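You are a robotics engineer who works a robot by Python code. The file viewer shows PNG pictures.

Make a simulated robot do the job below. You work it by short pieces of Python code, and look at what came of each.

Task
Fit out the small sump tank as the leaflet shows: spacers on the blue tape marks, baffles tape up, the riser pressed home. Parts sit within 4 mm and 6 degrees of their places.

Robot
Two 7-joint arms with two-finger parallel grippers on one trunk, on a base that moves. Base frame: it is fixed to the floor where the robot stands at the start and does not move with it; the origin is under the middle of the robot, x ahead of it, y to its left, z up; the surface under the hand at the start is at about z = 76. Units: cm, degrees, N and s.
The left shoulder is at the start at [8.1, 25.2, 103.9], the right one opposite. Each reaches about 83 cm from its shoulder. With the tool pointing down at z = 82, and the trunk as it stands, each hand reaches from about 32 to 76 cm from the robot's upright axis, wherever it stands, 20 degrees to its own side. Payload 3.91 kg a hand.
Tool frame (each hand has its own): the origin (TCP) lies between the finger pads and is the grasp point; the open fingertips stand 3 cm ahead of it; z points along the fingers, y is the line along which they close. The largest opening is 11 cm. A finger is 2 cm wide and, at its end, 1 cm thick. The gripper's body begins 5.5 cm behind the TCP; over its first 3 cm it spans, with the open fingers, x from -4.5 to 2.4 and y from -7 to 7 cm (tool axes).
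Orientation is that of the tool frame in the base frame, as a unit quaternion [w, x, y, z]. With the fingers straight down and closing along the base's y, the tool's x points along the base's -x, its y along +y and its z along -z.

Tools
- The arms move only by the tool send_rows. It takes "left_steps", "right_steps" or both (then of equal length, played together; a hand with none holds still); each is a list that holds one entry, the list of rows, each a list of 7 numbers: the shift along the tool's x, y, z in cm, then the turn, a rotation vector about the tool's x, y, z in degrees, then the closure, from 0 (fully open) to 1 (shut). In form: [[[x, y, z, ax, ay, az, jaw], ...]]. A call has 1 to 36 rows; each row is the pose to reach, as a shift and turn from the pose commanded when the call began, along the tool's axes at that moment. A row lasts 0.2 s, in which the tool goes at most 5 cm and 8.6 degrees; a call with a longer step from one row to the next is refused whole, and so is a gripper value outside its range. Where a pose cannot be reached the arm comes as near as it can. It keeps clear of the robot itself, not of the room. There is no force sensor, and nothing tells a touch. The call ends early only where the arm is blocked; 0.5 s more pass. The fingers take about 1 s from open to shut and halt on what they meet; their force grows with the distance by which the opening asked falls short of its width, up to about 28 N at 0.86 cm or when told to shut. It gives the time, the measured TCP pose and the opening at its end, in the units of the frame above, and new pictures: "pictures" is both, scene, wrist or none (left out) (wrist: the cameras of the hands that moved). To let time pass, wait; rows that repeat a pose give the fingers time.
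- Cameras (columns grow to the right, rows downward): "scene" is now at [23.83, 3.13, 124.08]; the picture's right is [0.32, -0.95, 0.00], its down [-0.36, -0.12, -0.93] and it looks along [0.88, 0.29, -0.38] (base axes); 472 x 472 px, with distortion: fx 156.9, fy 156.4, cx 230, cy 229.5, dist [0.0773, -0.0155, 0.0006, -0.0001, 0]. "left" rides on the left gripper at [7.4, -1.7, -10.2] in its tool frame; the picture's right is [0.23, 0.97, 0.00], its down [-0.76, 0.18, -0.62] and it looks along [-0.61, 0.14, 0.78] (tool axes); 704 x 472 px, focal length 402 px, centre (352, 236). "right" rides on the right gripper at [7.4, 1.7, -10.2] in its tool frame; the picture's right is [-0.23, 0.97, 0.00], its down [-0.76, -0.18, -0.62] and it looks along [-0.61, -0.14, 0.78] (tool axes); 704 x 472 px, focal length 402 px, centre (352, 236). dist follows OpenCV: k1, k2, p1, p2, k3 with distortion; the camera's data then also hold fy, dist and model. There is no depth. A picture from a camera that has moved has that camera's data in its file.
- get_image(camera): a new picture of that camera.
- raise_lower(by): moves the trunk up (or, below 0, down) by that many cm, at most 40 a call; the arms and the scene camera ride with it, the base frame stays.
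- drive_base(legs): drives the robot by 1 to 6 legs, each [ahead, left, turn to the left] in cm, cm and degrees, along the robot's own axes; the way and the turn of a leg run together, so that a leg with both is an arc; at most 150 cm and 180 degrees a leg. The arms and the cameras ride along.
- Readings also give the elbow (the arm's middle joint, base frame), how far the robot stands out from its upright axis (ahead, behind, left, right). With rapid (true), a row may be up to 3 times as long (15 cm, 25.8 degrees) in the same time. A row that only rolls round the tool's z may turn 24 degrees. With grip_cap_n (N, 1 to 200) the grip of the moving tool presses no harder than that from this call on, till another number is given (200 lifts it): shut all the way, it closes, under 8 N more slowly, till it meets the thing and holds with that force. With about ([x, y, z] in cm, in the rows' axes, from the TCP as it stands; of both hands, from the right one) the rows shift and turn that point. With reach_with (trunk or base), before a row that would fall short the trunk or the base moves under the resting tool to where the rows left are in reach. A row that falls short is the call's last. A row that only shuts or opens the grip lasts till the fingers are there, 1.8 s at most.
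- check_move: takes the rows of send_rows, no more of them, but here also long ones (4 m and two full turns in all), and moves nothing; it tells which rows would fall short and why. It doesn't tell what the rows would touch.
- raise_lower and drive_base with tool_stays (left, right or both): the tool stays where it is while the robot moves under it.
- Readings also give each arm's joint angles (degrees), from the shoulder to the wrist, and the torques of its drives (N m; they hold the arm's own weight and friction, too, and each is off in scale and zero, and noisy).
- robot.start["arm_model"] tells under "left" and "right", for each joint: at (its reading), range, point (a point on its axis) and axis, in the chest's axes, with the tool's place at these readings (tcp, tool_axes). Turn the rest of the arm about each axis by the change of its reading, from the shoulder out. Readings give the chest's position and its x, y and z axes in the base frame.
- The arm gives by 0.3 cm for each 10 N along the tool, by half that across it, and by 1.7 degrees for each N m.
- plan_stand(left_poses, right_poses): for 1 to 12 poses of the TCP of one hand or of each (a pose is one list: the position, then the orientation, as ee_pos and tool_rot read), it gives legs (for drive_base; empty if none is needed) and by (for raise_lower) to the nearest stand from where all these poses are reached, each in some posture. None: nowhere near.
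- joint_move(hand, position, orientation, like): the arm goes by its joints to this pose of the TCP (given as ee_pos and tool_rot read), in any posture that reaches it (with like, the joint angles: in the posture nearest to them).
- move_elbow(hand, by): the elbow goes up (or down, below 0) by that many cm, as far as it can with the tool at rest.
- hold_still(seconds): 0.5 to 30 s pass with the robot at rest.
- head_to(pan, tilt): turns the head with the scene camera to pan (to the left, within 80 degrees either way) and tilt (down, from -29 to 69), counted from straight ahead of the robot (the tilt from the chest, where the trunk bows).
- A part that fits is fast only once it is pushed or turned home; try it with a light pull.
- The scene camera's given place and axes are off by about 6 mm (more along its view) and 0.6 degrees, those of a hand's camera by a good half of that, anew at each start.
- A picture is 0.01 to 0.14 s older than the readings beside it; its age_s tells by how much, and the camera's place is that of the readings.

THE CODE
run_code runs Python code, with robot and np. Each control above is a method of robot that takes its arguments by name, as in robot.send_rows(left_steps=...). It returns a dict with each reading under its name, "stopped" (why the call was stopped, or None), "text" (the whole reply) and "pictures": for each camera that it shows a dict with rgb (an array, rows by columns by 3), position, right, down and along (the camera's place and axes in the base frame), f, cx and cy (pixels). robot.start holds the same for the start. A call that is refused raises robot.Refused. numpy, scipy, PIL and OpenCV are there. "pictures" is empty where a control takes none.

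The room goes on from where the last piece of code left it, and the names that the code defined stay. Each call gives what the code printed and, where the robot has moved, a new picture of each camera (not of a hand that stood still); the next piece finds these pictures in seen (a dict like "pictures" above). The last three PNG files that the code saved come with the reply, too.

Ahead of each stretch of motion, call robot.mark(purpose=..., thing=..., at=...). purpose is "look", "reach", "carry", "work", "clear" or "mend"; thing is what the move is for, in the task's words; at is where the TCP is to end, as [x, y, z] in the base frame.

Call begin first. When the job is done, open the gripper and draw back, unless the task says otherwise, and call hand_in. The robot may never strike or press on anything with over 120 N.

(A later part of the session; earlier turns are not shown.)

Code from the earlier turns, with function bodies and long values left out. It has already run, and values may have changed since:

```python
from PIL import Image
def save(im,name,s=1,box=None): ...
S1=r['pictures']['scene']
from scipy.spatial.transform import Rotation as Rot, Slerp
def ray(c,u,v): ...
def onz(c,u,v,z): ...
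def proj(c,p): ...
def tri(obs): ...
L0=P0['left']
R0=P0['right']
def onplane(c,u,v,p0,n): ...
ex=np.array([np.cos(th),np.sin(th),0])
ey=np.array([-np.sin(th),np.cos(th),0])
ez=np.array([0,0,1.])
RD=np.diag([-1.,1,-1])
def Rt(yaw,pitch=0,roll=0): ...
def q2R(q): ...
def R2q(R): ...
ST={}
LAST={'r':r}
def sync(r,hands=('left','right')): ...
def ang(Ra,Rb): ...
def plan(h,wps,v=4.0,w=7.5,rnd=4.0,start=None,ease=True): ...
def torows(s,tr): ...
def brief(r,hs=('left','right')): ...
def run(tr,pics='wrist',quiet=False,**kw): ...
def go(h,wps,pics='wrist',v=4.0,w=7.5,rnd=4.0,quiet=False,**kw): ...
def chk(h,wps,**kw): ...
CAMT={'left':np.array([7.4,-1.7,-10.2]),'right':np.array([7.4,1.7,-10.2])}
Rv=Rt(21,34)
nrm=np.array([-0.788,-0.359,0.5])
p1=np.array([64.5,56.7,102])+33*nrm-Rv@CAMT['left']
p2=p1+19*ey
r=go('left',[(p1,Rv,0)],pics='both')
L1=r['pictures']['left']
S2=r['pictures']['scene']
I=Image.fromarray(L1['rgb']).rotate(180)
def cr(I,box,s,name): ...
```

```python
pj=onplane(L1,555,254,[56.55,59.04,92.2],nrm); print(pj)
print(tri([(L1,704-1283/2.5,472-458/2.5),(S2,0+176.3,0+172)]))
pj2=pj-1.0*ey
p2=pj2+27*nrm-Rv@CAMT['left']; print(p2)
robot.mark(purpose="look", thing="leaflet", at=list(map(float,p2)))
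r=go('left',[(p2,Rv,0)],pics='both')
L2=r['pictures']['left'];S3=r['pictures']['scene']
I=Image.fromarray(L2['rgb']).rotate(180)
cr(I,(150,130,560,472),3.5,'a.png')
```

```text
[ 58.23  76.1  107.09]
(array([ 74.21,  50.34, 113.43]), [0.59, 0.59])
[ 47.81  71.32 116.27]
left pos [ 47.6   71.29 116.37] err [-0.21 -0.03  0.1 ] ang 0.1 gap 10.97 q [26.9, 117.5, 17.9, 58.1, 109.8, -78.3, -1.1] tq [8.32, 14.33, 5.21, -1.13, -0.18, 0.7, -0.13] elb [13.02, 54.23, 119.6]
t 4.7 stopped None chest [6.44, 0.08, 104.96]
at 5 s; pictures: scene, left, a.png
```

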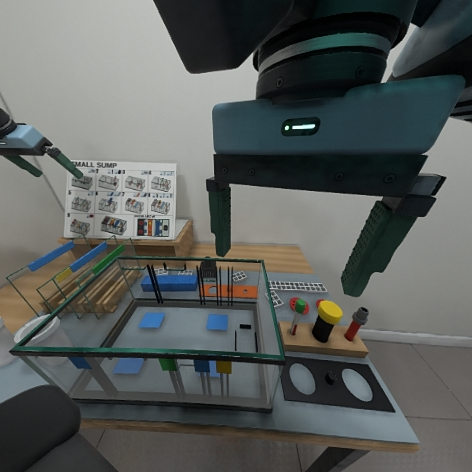

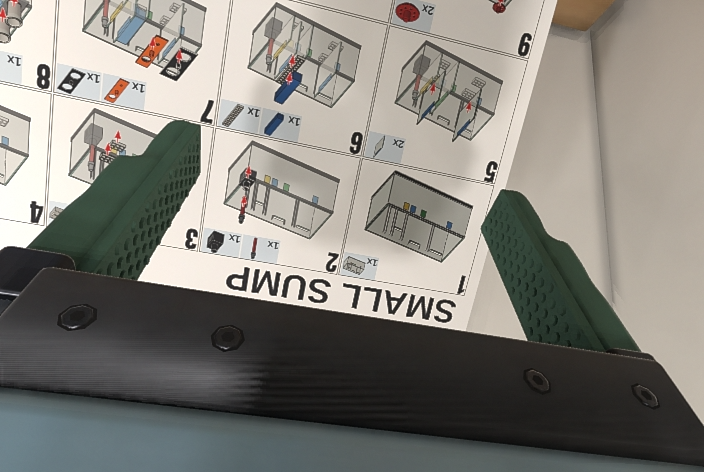

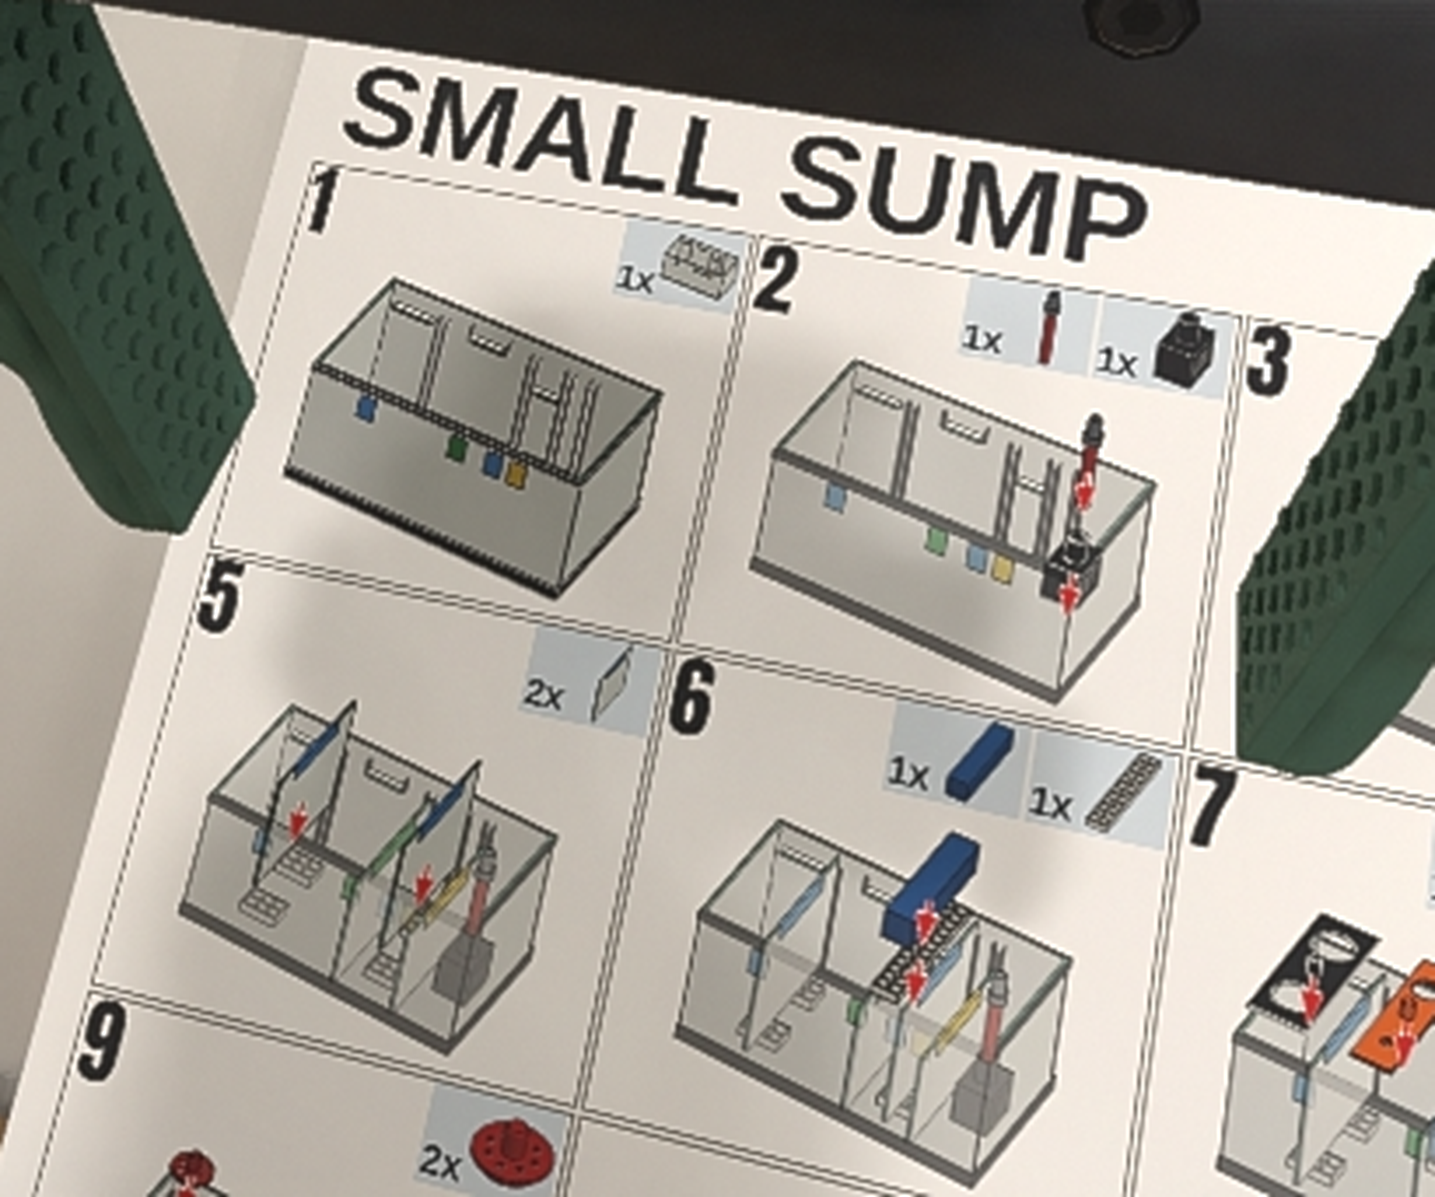

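```python
cr(I,(350,200,510,340),9,'a.png')
cr(I,(330,310,500,472),8,'b.png')
I1=Image.fromarray(L1['rgb']).rotate(180)
cr(I1,(0,285,250,455),6,'c.png')
```

```text
at 5 s; pictures: a.png, b.png, c.png
```

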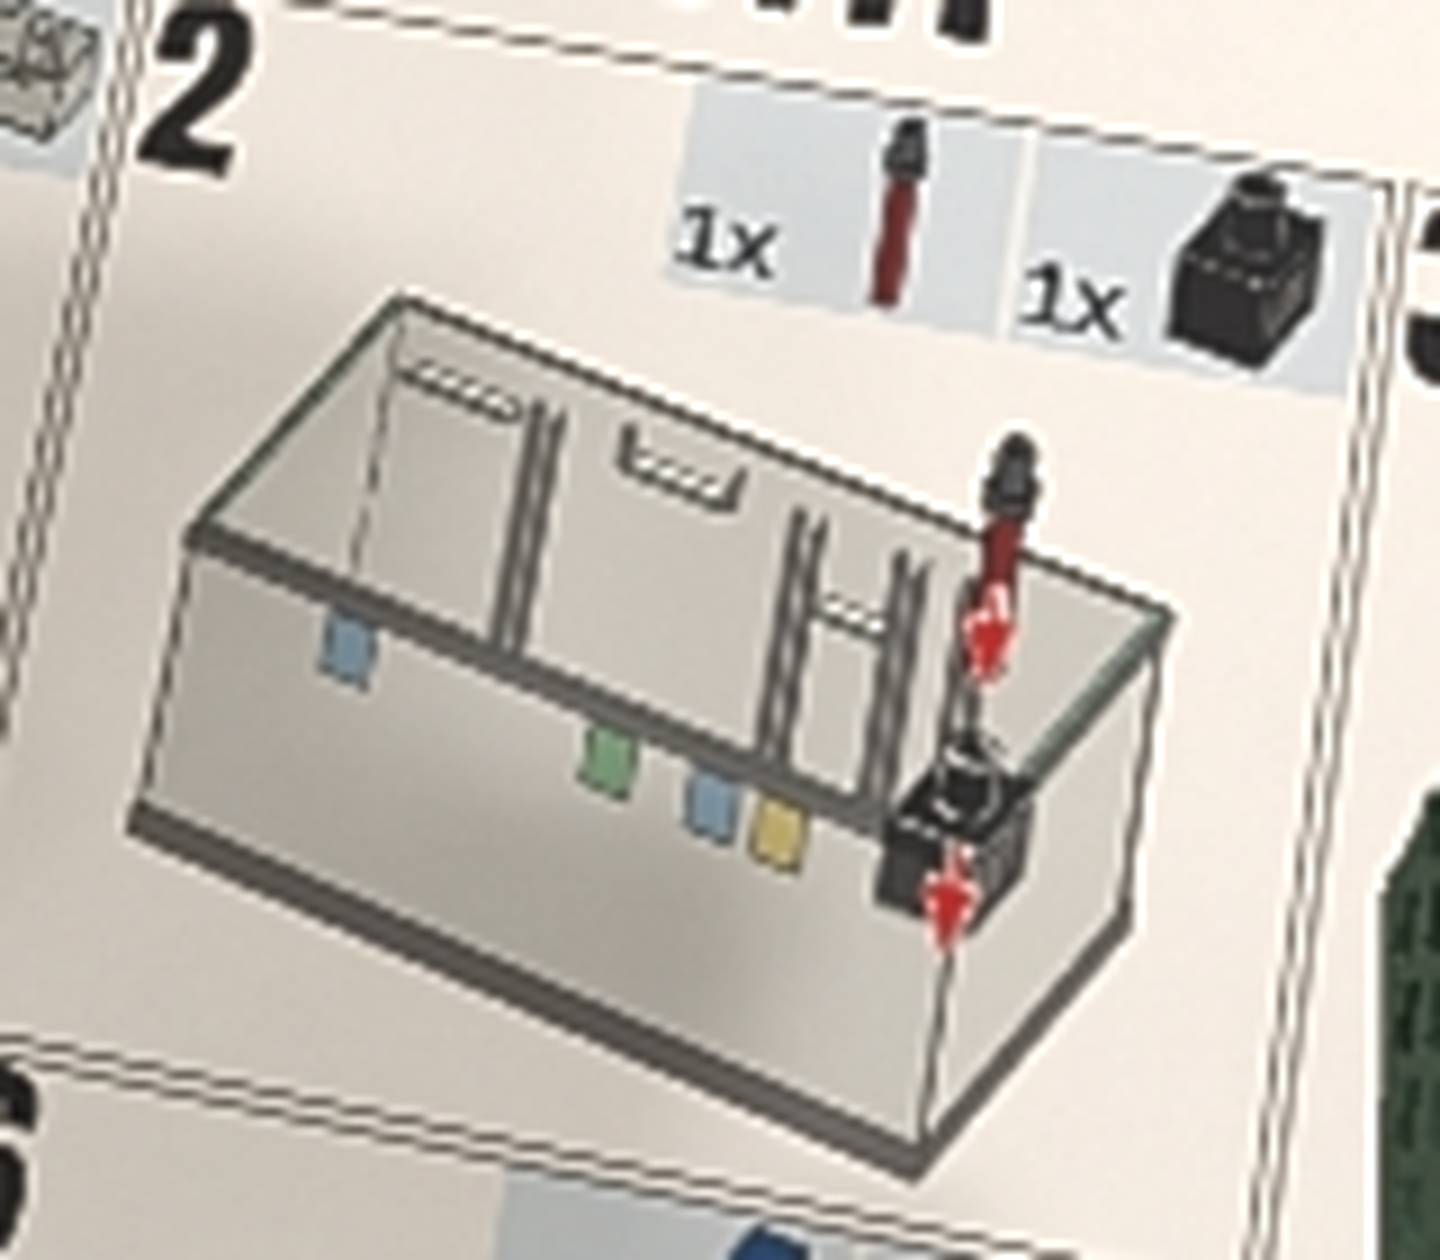

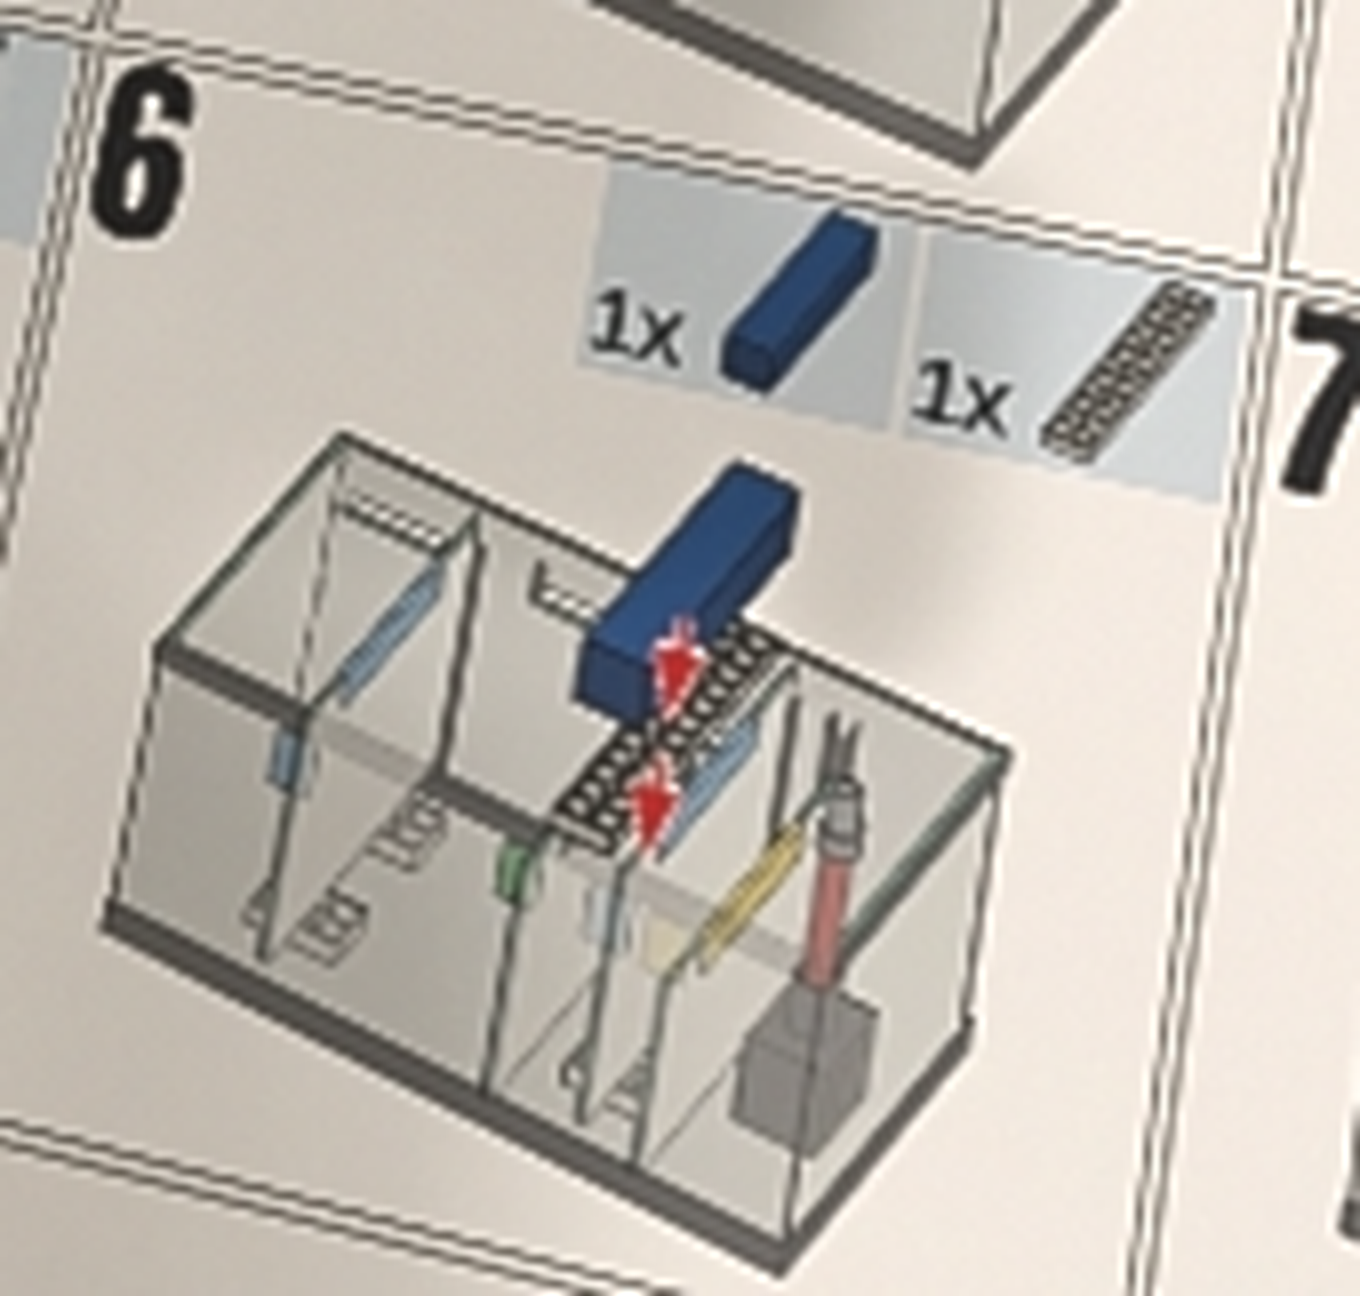

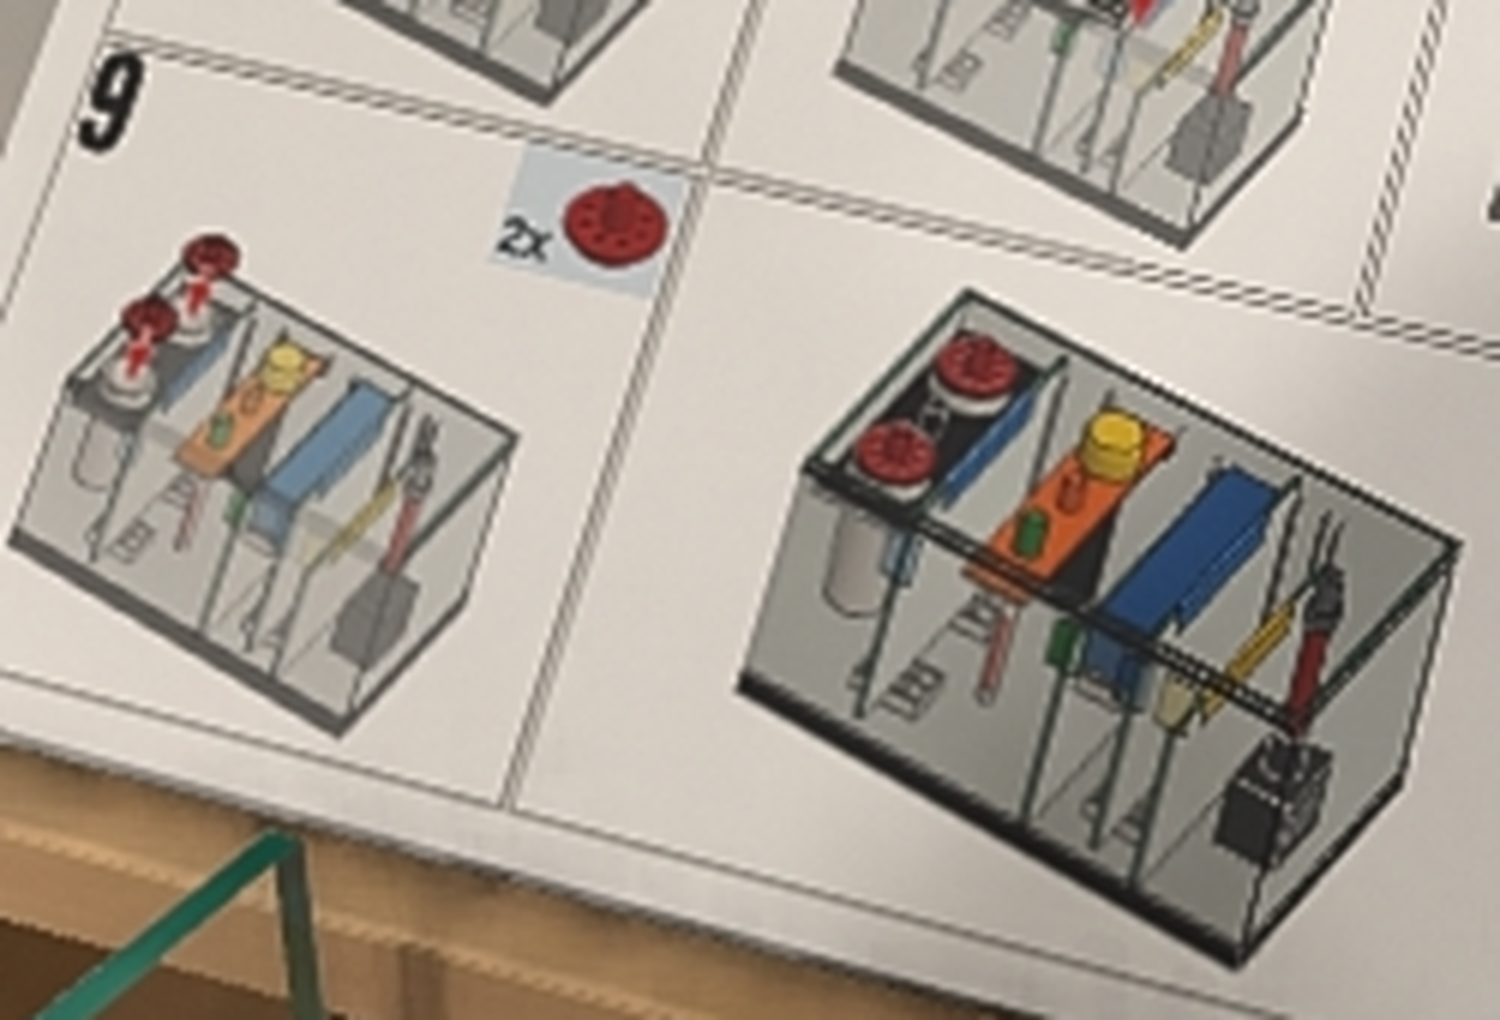

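```python
AM=robot.start['arm_model']
def chest(r): return np.array(r['chest position'],float),np.array(r['chest axes'],float).T
def fk(h,q,ch,full=False):
    m=AM[h];R=np.eye(3);t=np.zeros(3);pts=[]
    for i in range(7):
        p=np.array(m['point'][i]);a=np.array(m['axis'][i]);a=a/np.linalg.norm(a)
        pts.append(R@p+t)
        Ri=Rot.from_rotvec(a*np.radians(q[i]-m['at'][i])).as_matrix()
        t=R@(p-Ri@p)+t;R=R@Ri
    P=R@np.array(m['tcp'])+t;RR=R@np.array(m['tool_axes']).T
    c,Rc=ch
    if full: return c+Rc@P,Rc@RR,[c+Rc@x for x in pts]
    return c+Rc@P,Rc@RR
rr=LAST['r']
for h in ('left','right'):
    p,R,pts=fk(h,rr[h+'_joint angles'],chest(rr),True)
    print(h,p,rr[h+'_ee_pos'],ang(R,q2R(rr[h+'_tool_rot'])),pts[3],rr[h+'_elbow'])
TH=24.5
def toT(p): 
    p=np.array(p);return np.array([p@ex,p@ey,p[2]])
def show(n,p): print(n,np.round(p,1),'T',toT(p).round(1))
for n,(u,v),z in [('spacerA',(680,422),77.2),('spacerB',(520,440),77.2),('sponge L top',(700,330),80),('rack green near top',(850,155),92),('rack green far top',(864,600),92),('blue2 far top',(1232,580),92)]:
    show(n,onz(L0,u/2,v/2,z))
for n,(u,v),z in [('spacerC',(1013,414),77.2),('spacerD',(805,402),77.2),('grid R end',(645,558),77.2),('lid1',(703,432),76.5),('lid2',(615,480),76.5),('black knob',(538,250),76.5),('table corner',(328,247),76),('pump seat',(838,160),77),('orange R end',(890,390),76.5),('riser base',(522,412),79),('heater base',(600,362),79),('thermo base',(686,310),79),('far R blue',(1000,148),77),('tank near R top',(640,133),94),('tank far R top',(914,518),94)]:
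    show(n,onz(R0,u/2,v/2,z))
for n,(u,v),z in [('table corner',(1256,1328),76),('table edge',(250,1262),76),('leg top',(1040,1350),72),('sock1 top',(115,990),86),('blue NL',(385,1100),77),('blue FL',(456,960),77),('blue FR',(652,967),77),('tank NL top',(32,1053),94),('tank NR top',(853,1076),94),('tank FR top',(790,780),94),('tank FL top',(352,772),94),('tank NR bot',(817,1235),76)]:
    show(n,onz(S1,u/3,v/3,z))
```

```text
left [ 47.67  71.37 116.34] [47.6, 71.29, 116.37] 0.18537342807379897 [ 12.83  54.37 119.59] [13.02, 54.23, 119.6]
right [ 36.25   4.78 115.31] [36.28, 4.8, 115.25] 0.13976009848041154 [ 37.26 -22.54 119.98] [37.41, -22.88, 120.02]
spacerA [56.7 49.5 77.2] T [72.1 21.5 77.2]
spacerB [60.4 39.7 77.2] T [71.5 11.1 77.2]
sponge L top [48.5 48.9 80. ] T [64.4 24.4 80. ]
rack green near top [34.8 50.8 92. ] T [52.7 31.8 92. ]
rack green far top [54.8 58.7 92. ] T [74.3 30.7 92. ]
blue2 far top [49.5 75.5 92. ] T [76.3 48.2 92. ]
spacerC [66.4 20.9 77.2] T [69.1 -8.5 77.2]
spacerD [61.9  6.3 77.2] T [ 58.9 -20.   77.2]
grid R end [74.5 -9.2 77.2] T [ 64.  -39.3  77.2]
lid1 [63.3 -1.6 76.5] T [ 57.  -27.7  76.5]
lid2 [66.3 -9.4 76.5] T [ 56.4 -36.1  76.5]
black knob [47.  -8.6 76.5] T [ 39.2 -27.3  76.5]
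table corner [ 43.9 -21.9  76. ] T [ 30.9 -38.1  76. ]
pump seat [45.5 10.7 77. ] T [45.9 -9.1 77. ]
orange R end [62.8 12.4 76.5] T [ 62.2 -14.7  76.5]
riser base [ 57.  -13.1  79. ] T [ 46.5 -35.6  79. ]
heater base [54.4 -6.6 79. ] T [ 46.8 -28.6  79. ]
thermo base [52.  -0.1 79. ] T [ 47.3 -21.6  79. ]
far R blue [47. 20. 77.] T [51.1 -1.3 77. ]
tank near R top [37.   2.1 94. ] T [ 34.6 -13.4  94. ]
tank far R top [59.  10.9 94. ] T [ 58.2 -14.6  94. ]
table corner [ 44.6 -22.4  76. ] T [ 31.3 -38.9  76. ]
table edge [21.8 33.6 76. ] T [33.8 21.5 76. ]
leg top [ 39.7 -12.2  72. ] T [ 31.1 -27.5  72. ]
sock1 top [26.  51.1 86. ] T [44.8 35.7 86. ]
blue NL [30.4 32.8 77. ] T [41.3 17.3 77. ]
blue FL [40.2 36.7 77. ] T [51.8 16.7 77. ]
blue FR [47.1 18.9 77. ] T [50.8 -2.3 77. ]
tank NL top [22.2 40.4 94. ] T [37.  27.6 94. ]
tank NR top [37.9  1.7 94. ] T [ 35.2 -14.2  94. ]
tank FR top [59. 10. 94.] T [ 57.8 -15.4  94. ]
tank FL top [43.3 48.2 94. ] T [59.4 25.9 94. ]
tank NR bot [37.4  1.3 76. ] T [ 34.6 -14.3  76. ]
at 5 s; pictures: none, as the robot has not moved
```

```python
def setT(a):
    global TH,ex,ey
    TH=a;t=np.radians(a);ex=np.array([np.cos(t),np.sin(t),0]);ey=np.array([-np.sin(t),np.cos(t),0])
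setT(22)
def T(u,w,z): return u*ex+w*ey+z*ez
pl=T(46,30,112);pr=T(40,-26,110)
chk('left',[(pl,Rt(22),0)]);chk('right',[(pr,Rt(15),0)])
```

```text
every row is in reach
every row is in reach
at 5 s; pictures: scene
```

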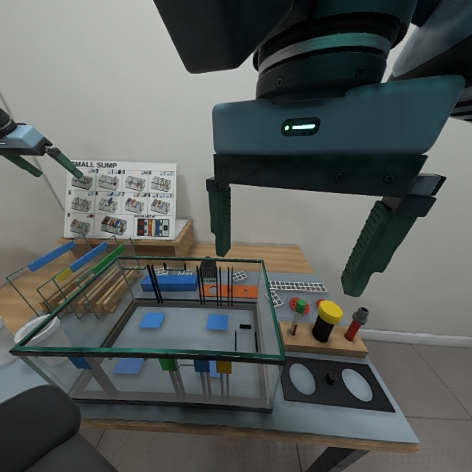

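```python
robot.mark(purpose="clear", thing="leaflet", at=list(map(float,pl)))
r=run({'left':plan('left',[(pl,Rt(22),0)]),'right':plan('right',[(pr,Rt(15),0)],v=2.2)},pics='both')
L3=r['pictures']['left'];R3=r['pictures']['right'];S4=r['pictures']['scene']
robot.mark(purpose="look", thing="room under the bench", at=list(map(float,pl)))
r=robot.head_to(pan=22,tilt=58);print(r['head pan, tilt'],r['stopped'])
S5=r['pictures']['scene'];LAST['r']=r
save(S5,'a.png',3)
```

```text
left pos [ 31.24  44.96 112.09] err [-0.17 -0.09  0.09] ang 0.28 gap 10.97 q [59.0, 124.4, 1.3, 112.1, 131.2, -102.8, 41.5] tq [3.03, 8.75, 5.05, -3.69, 0.07, -0.02, -0.21] elb [2.5, 52.56, 122.36]
right pos [ 46.77  -9.27 109.99] err [-0.06 -0.15 -0.01] ang 0.26 gap 11.0 q [149.6, 24.3, -80.7, 91.9, -64.2, 108.0, -121.0] tq [16.31, 1.0, 7.58, -1.91, -0.13, 0.02, -0.04] elb [36.03, -36.47, 118.39]
t 7.1 stopped None chest [6.39, 0.14, 105.06]
[22.0, 58.1] None
at 8 s; pictures: scene, right, left, a.png
```

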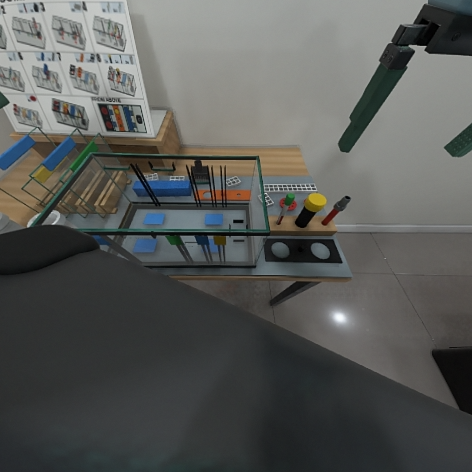

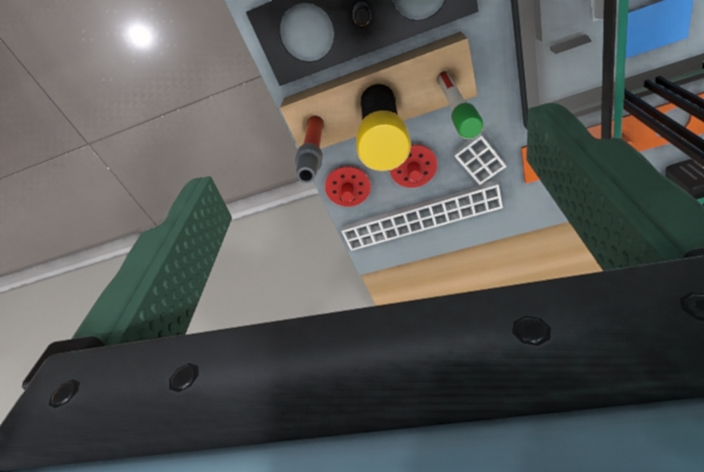

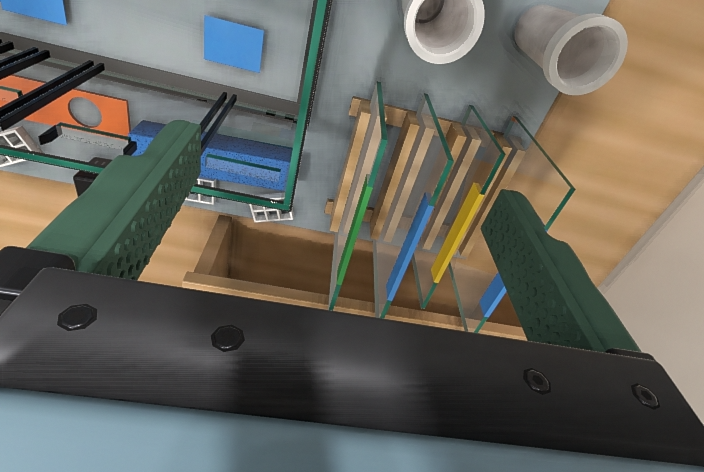

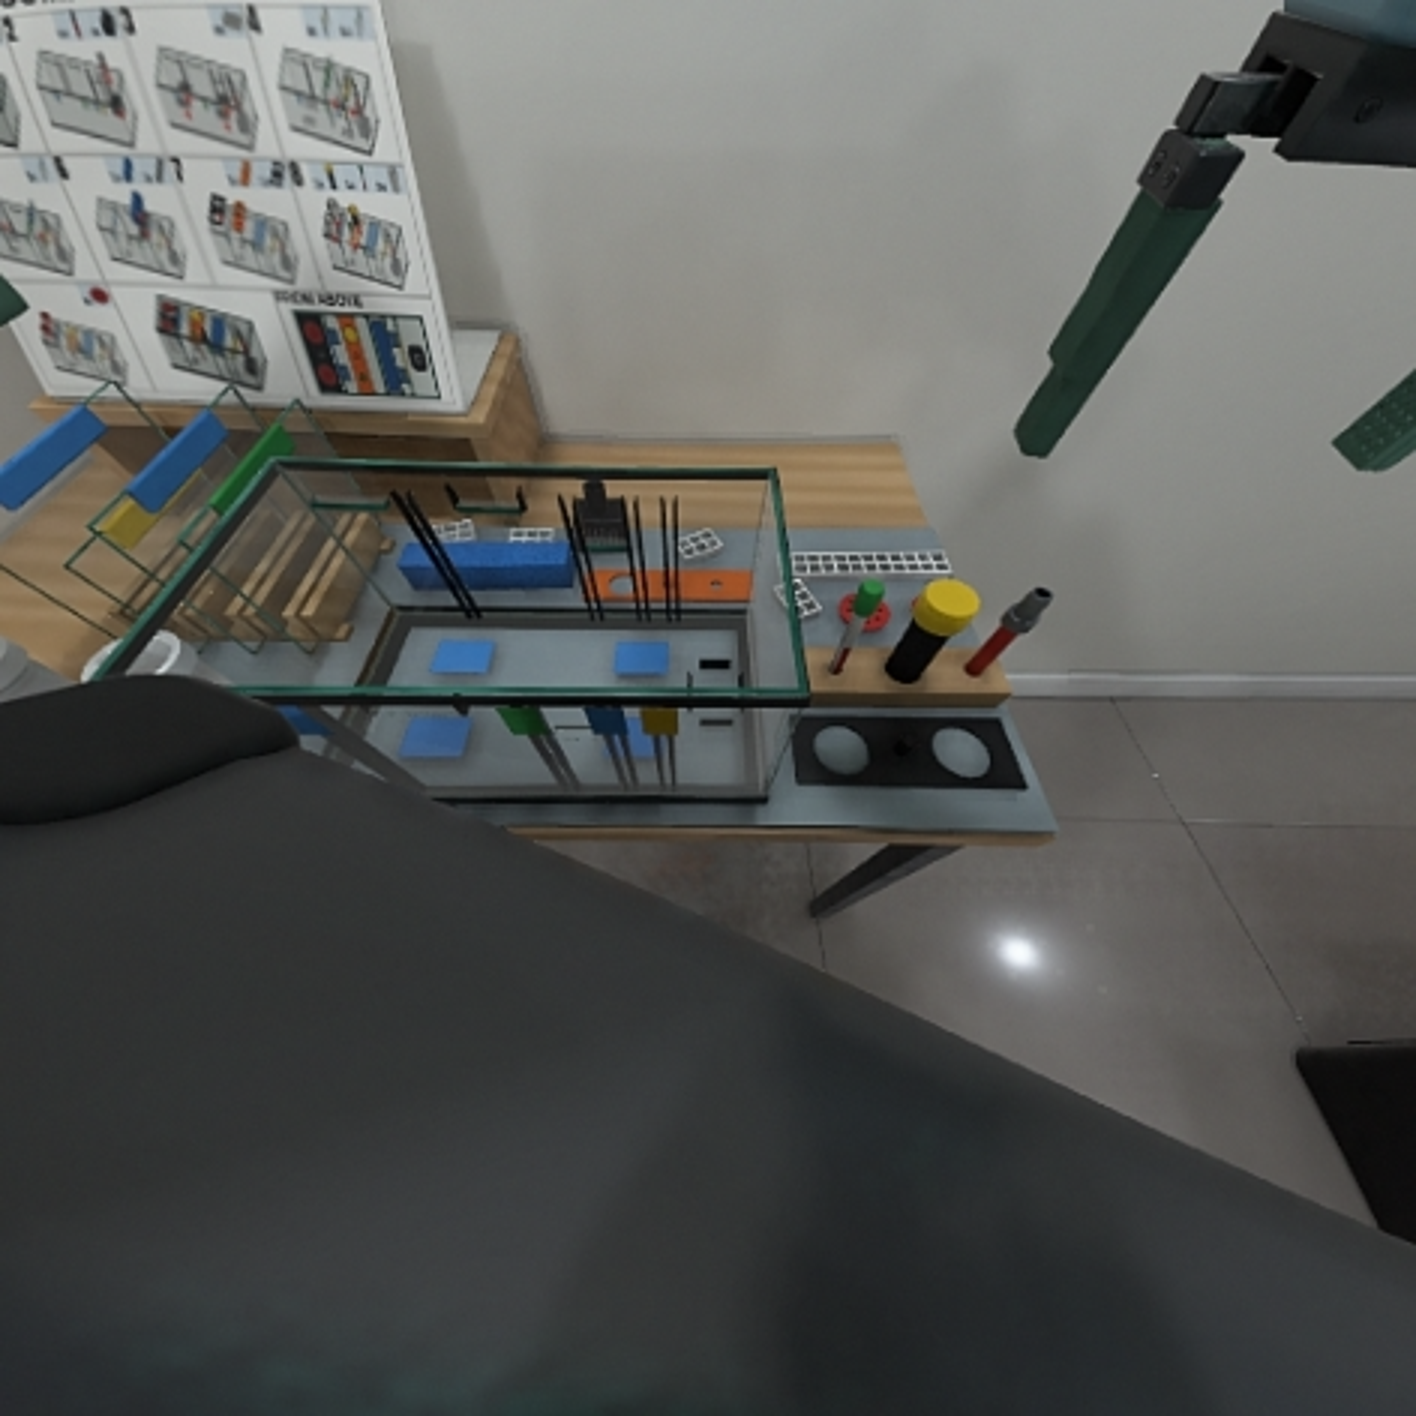

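```python
show('leg foot',onz(S5,815/3,915/3,0))
robot.mark(purpose="reach", thing="pump", at=[46.8,-9.3,120.0])
r=robot.raise_lower(by=10);LAST['r']=r;sync(r)
print(r['text'])
```

```text
leg foot [ 44.5 -18.2   0. ] T [ 34.4 -33.5   0. ]
time: 10.2
left_ee_pos: [31.44, 45.0, 121.89]
left_tool_rot: [-0.002, -0.193, 0.981, 0.0]
left_finger_gap: 10.97
left_joint angles: [46.2, 121.2, 7.8, 109.5, 129.0, -104.7, 43.5]
left_joint torques: [4.9, 10.01, 5.46, -3.43, 0.0, -0.03, -0.2]
left_elbow: [3.36, 53.17, 130.98]
right_ee_pos: [46.75, -9.26, 119.87]
right_tool_rot: [0.002, -0.133, 0.991, 0.001]
right_finger_gap: 11.0
right_joint angles: [135.7, 21.6, -71.4, 88.1, -71.6, 114.9, -121.7]
right_joint torques: [17.74, 1.2, 7.74, -1.3, 0.02, 0.09, -0.08]
right_elbow: [36.18, -34.7, 124.97]
trunk travel left (down, up): [-40.0, 11.4]
robot x, y, heading: [0.07, -0.16, 0.1]
stands out: [51.6, 29.1, 61.2, 42.2]
chest position: [4.63, -0.01, 114.66]
chest axes: [[0.893, 0.0, -0.4501], [0.0, 1.0, 0.0], [0.4501, 0.0, 0.893]]
head pan, tilt: [22.0, 58.1]
at 10 s; pictures: scene, right, left
```

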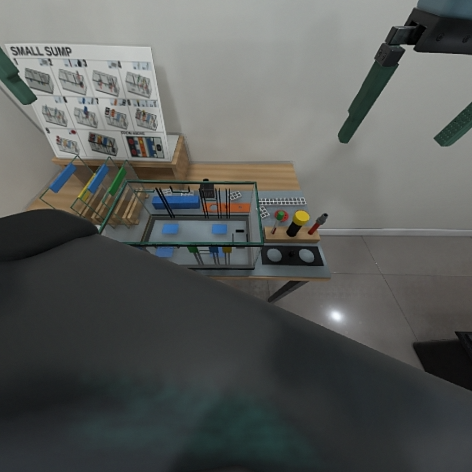

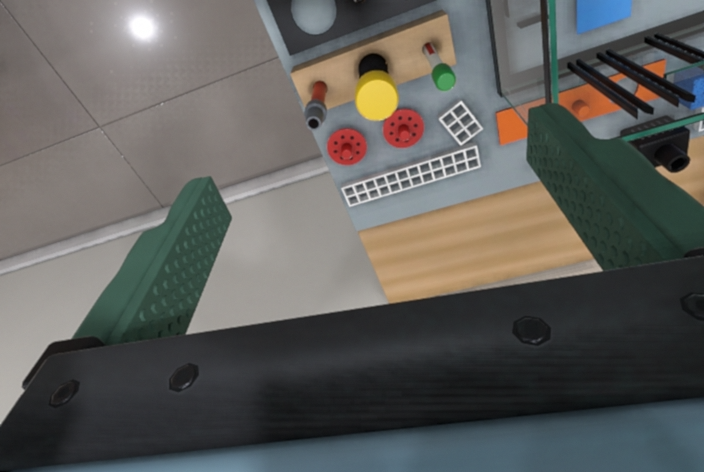

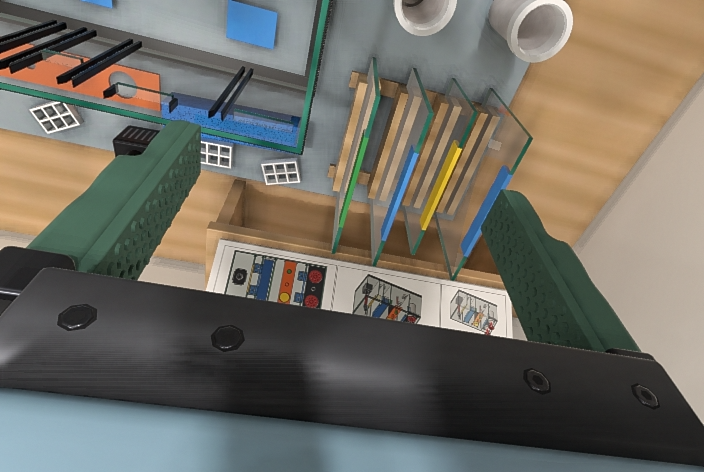

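```python
L4=seen['left'];R4=seen['right'];S6=seen['scene']
print(S6['position'],S6['along'])
def probe(h,p,R,via=None):
    wps=([(via,R,0)] if via is not None else [])+[(np.array(p,float),R,0)]
    tr=plan(h,wps,rnd=1)
    if len(tr)>36: tr=[tr[int(i)] for i in np.linspace(0,len(tr)-1,36)]
    t=robot.check_move(**{h+'_steps':[torows(ST[h],tr)]})['text']
    return len(tr),t
for p in [(36,0,112),(32,0,112),(28,0,112),(32,0,95),(28,0,95),(24,0,95),(28,-5,80),(60,-3,84),(62,-3,84),(58,-12,79),(62,-12,79)]:
    print('R',p,probe('right',p,Rt(0)))
for p in [(36,0,112),(32,5,112),(30,12,80),(61,8,79),(61,17,79)]:
    print('L',p,probe('left',p,Rt(0)))
```

```text
[ 18.08   2.69 129.11] [ 0.49  0.2  -0.85]
R (36, 0, 112) (6, 'every row is in reach')
R (32, 0, 112) (6, 'every row is in reach')
R (28, 0, 112) (7, "right hand would fall short: row 4, 5, 6, 7 (row 4: the arm would meet the robot's body; short by 2.5 cm and 2.0 degrees; the last pose is in reach with the trunk moved by 5.0 cm; with reach_with the robot looks for a place from which the rows are in reach)")
R (32, 0, 95) (9, 'every row is in reach')
R (28, 0, 95) (10, 'every row is in reach')
R (24, 0, 95) (10, 'every row is in reach')
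R (28, -5, 80) (13, 'every row is in reach')
R (60, -3, 84) (11, 'every row is in reach')
R (62, -3, 84) (11, 'every row is in reach')
R (58, -12, 79) (12, 'every row is in reach')
R (62, -12, 79) (12, 'every row is in reach')
L (36, 0, 112) (13, 'left hand would fall short: row 10, 11, 12, 13 (row 10: joint 2 at its end (1 is at the shoulder); short by 1.1 cm and 1.0 degrees; another posture of the arm reaches the last pose; with reach_with the robot looks for a place from which the rows are in reach)')
L (32, 5, 112) (12, "left hand would fall short: row 8, 11, 12 (row 8: the arm would meet the robot's body; short by 0.7 cm and 0.0 degrees; another posture of the arm reaches the last pose; with reach_with the robot looks for a place from which the rows are in reach)")
L (30, 12, 80) (15, 'left hand would fall short: row 8, 9, 10, 11, 12, 13, 14, 15 (row 8: joint 4 at its end (1 is at the shoulder); short by 2.8 cm and 1.0 degrees; another posture of the arm reaches the last pose; with reach_with the robot looks for a place from which the rows are in reach)')
L (61, 8, 79) (17, 'left hand would fall short: row 13, 14, 15, 16, 17 (row 13: joint 1, 2 at its end (1 is at the shoulder); short by 0.6 cm and 0.0 degrees; another posture of the arm reaches the last pose; with reach_with the robot looks for a place from which the rows are in reach)')
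L (61, 17, 79) (16, 'left hand would fall short: row 14, 15, 16 (row 14: joint 1, 2 at its end (1 is at the shoulder); short by 1.2 cm and 0.0 degrees; another posture of the arm reaches the last pose; with reach_with the robot looks for a place from which the rows are in reach)')
at 10 s; pictures: scene
```

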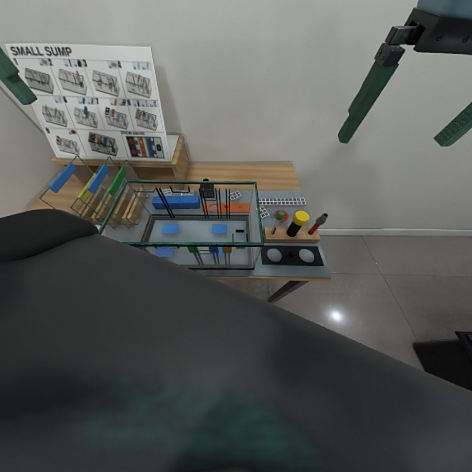

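```python
d=T(10,5,0)[:2]-np.array([0.07,-0.16])
a=np.radians(-11.05);b=np.array([[np.cos(a),-np.sin(a)],[np.sin(a),np.cos(a)]])@d/0.994
print(b)
robot.mark(purpose="reach", thing="pump", at=list(map(float,T(56.8,-4.2,120))))
r=robot.drive_base(legs=[[float(b[0]),float(b[1]),21.9]])
print(r['text'])
r=robot.head_to(pan=0,tilt=45);LAST['r']=r;sync(r)
S7=r['pictures']['scene'];print(r['head pan, tilt'],S7['position'],S7['along'])
save(S7,'a.png',3)
```

```text
[8.88 7.02]
time: 12.1
left_ee_pos: [19.63, 62.09, 121.82]
left_tool_rot: [0.0, -0.373, 0.928, -0.001]
left_finger_gap: 10.97
left_joint angles: [46.3, 121.3, 7.9, 109.4, 129.0, -104.8, 43.5]
left_joint torques: [4.05, 10.02, 5.24, -3.26, -0.01, -0.02, -0.17]
left_elbow: [-9.42, 59.44, 131.25]
right_ee_pos: [54.22, 17.37, 120.05]
right_tool_rot: [0.0, -0.315, 0.949, -0.001]
right_finger_gap: 11.0
right_joint angles: [135.8, 21.4, -71.5, 87.8, -71.5, 115.2, -121.5]
right_joint torques: [16.96, 1.32, 7.55, -0.99, -0.02, 0.03, -0.07]
right_elbow: [53.62, -10.2, 125.13]
trunk travel left (down, up): [-40.1, 11.4]
robot x, y, heading: [7.4, 8.16, 21.7]
stands out: [51.6, 29.1, 61.2, 42.1]
chest position: [11.61, 10.25, 114.63]
chest axes: [[0.8294, 0.331, -0.4501], [-0.3708, 0.9287, -0.0003], [0.4179, 0.1671, 0.893]]
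head pan, tilt: [22.0, 58.1]
[0.0, 45.1] [ 25.77  15.95 130.91] [ 0.66  0.26 -0.71]
at 13 s; pictures: scene, right, left, a.png
```

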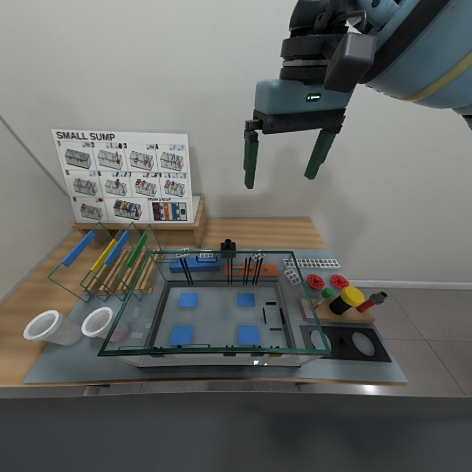

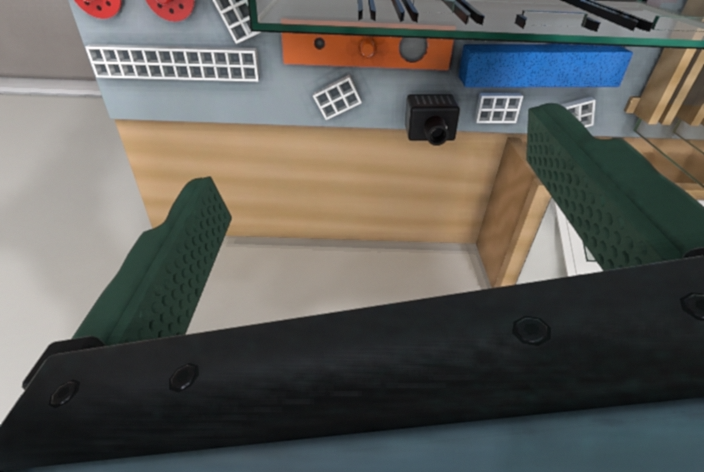

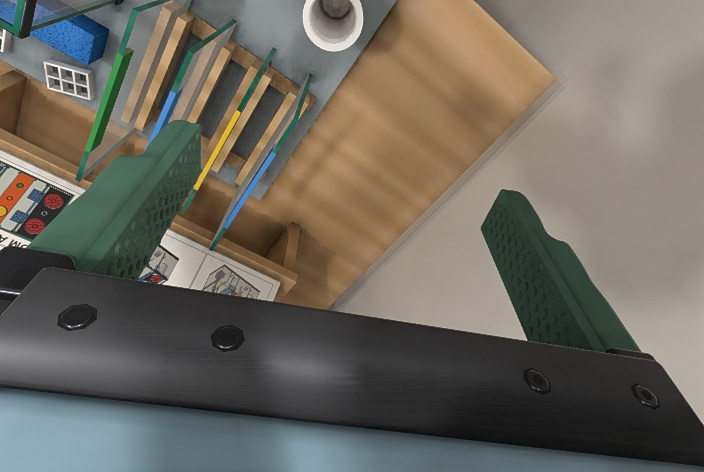

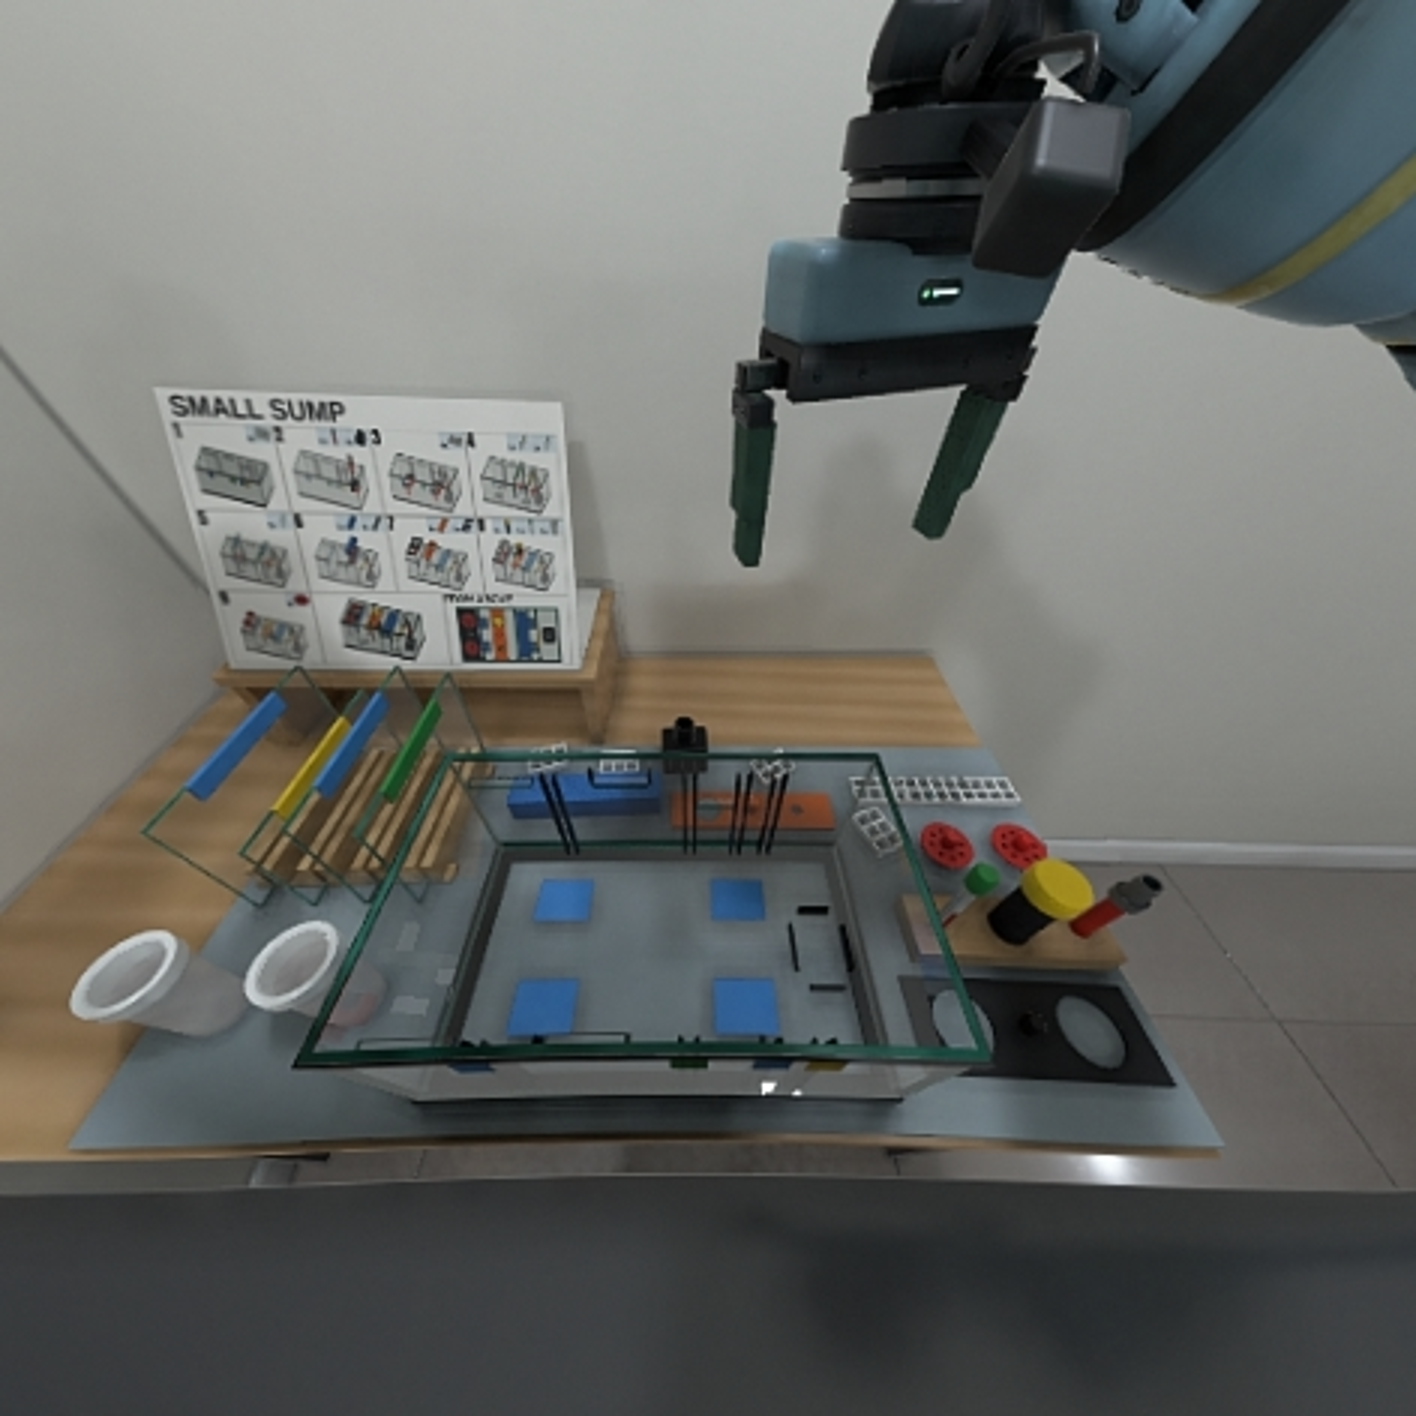

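```python
from PIL import ImageDraw, ImageFont
L5=seen['left'];R5=seen['right']
IM={}
def reg(name,c,kind): c['kind']=kind; c['name']=name; IM[name]=c; return c
for n in ['S0','S1','S5','S6','S7']: reg(n,globals()[n],'scene')
for n in ['L0','L1','L2','L3','L4','L5']: reg(n,globals()[n],'left')
for n in ['R0','R3','R4','R5']: reg(n,globals()[n],'right')
try: FONT=ImageFont.load_default(size=13)
except: FONT=ImageFont.load_default()
def zoom(c,box,s,name=None,pts=None,lines=None,step=10,gain=None):
    a=c['rgb'] if isinstance(c,dict) else c
    if gain: a=(255*(a/255.)**(1/gain)).astype(np.uint8)
    x0,y0,x1,y1=[int(b) for b in box]
    I=Image.fromarray(a).crop((x0,y0,x1,y1)).resize((int((x1-x0)*s),int((y1-y0)*s)),Image.BICUBIC)
    d=ImageDraw.Draw(I)
    f=lambda u,v:((u-x0)*s,(v-y0)*s)   # continuous coords, pixel centre = +0.5
    if step:
        for x in range((x0//step+1)*step,x1,step):
            d.line([f(x,y0),(f(x,y0)[0],6)],fill=(255,255,0)); d.text((f(x,y0)[0]-10,7),str(x),fill=(255,255,0),font=FONT)
        for y in range((y0//step+1)*step,y1,step):
            d.line([f(x0,y),(6,f(x0,y)[1])],fill=(255,255,0)); d.text((8,f(x0,y)[1]-7),str(y),fill=(255,255,0),font=FONT)
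    for L in (lines or []):
        col=(255,0,255)
        if isinstance(L,tuple): L,col=L
        d.line([f(*p) for p in L],fill=col,width=1)
    for p in (pts if pts is not None else []):
        x,y=f(p[0],p[1]); d.line([(x-5,y),(x+5,y)],fill=(255,0,0)); d.line([(x,y-5),(x,y+5)],fill=(255,0,0))
        if len(p)>2: d.text((x+4,y+2),str(p[2]),fill=(255,0,0),font=FONT)
    if name: I.save(name)
    return I
def tile(ims,name,cols=None):
    cols=cols or len(ims); rows=[ims[i:i+cols] for i in range(0,len(ims),cols)]
    W=max(sum(i.width+4 for i in r) for r in rows);H=sum(max(i.height for i in r)+4 for r in rows)
    O=Image.new('RGB',(W,H));y=0
    for r in rows:
        x=0
        for i in r: O.paste(i,(x,y));x+=i.width+4
        y+=max(i.height for i in r)+4
    O.save(name)
tile([zoom(L1,(140,110,220,190),8,gain=1.5),zoom(L2,(470,180,550,260),8,gain=1.5),zoom(R5,(160,165,240,245),8,gain=1.8),zoom(R4,(515,95,595,175),8,gain=1.8)],'a.png',2)
zoom(S7,(90,230,345,375),6,'b.png')
```

```text
at 13 s; pictures: a.png, b.png
```

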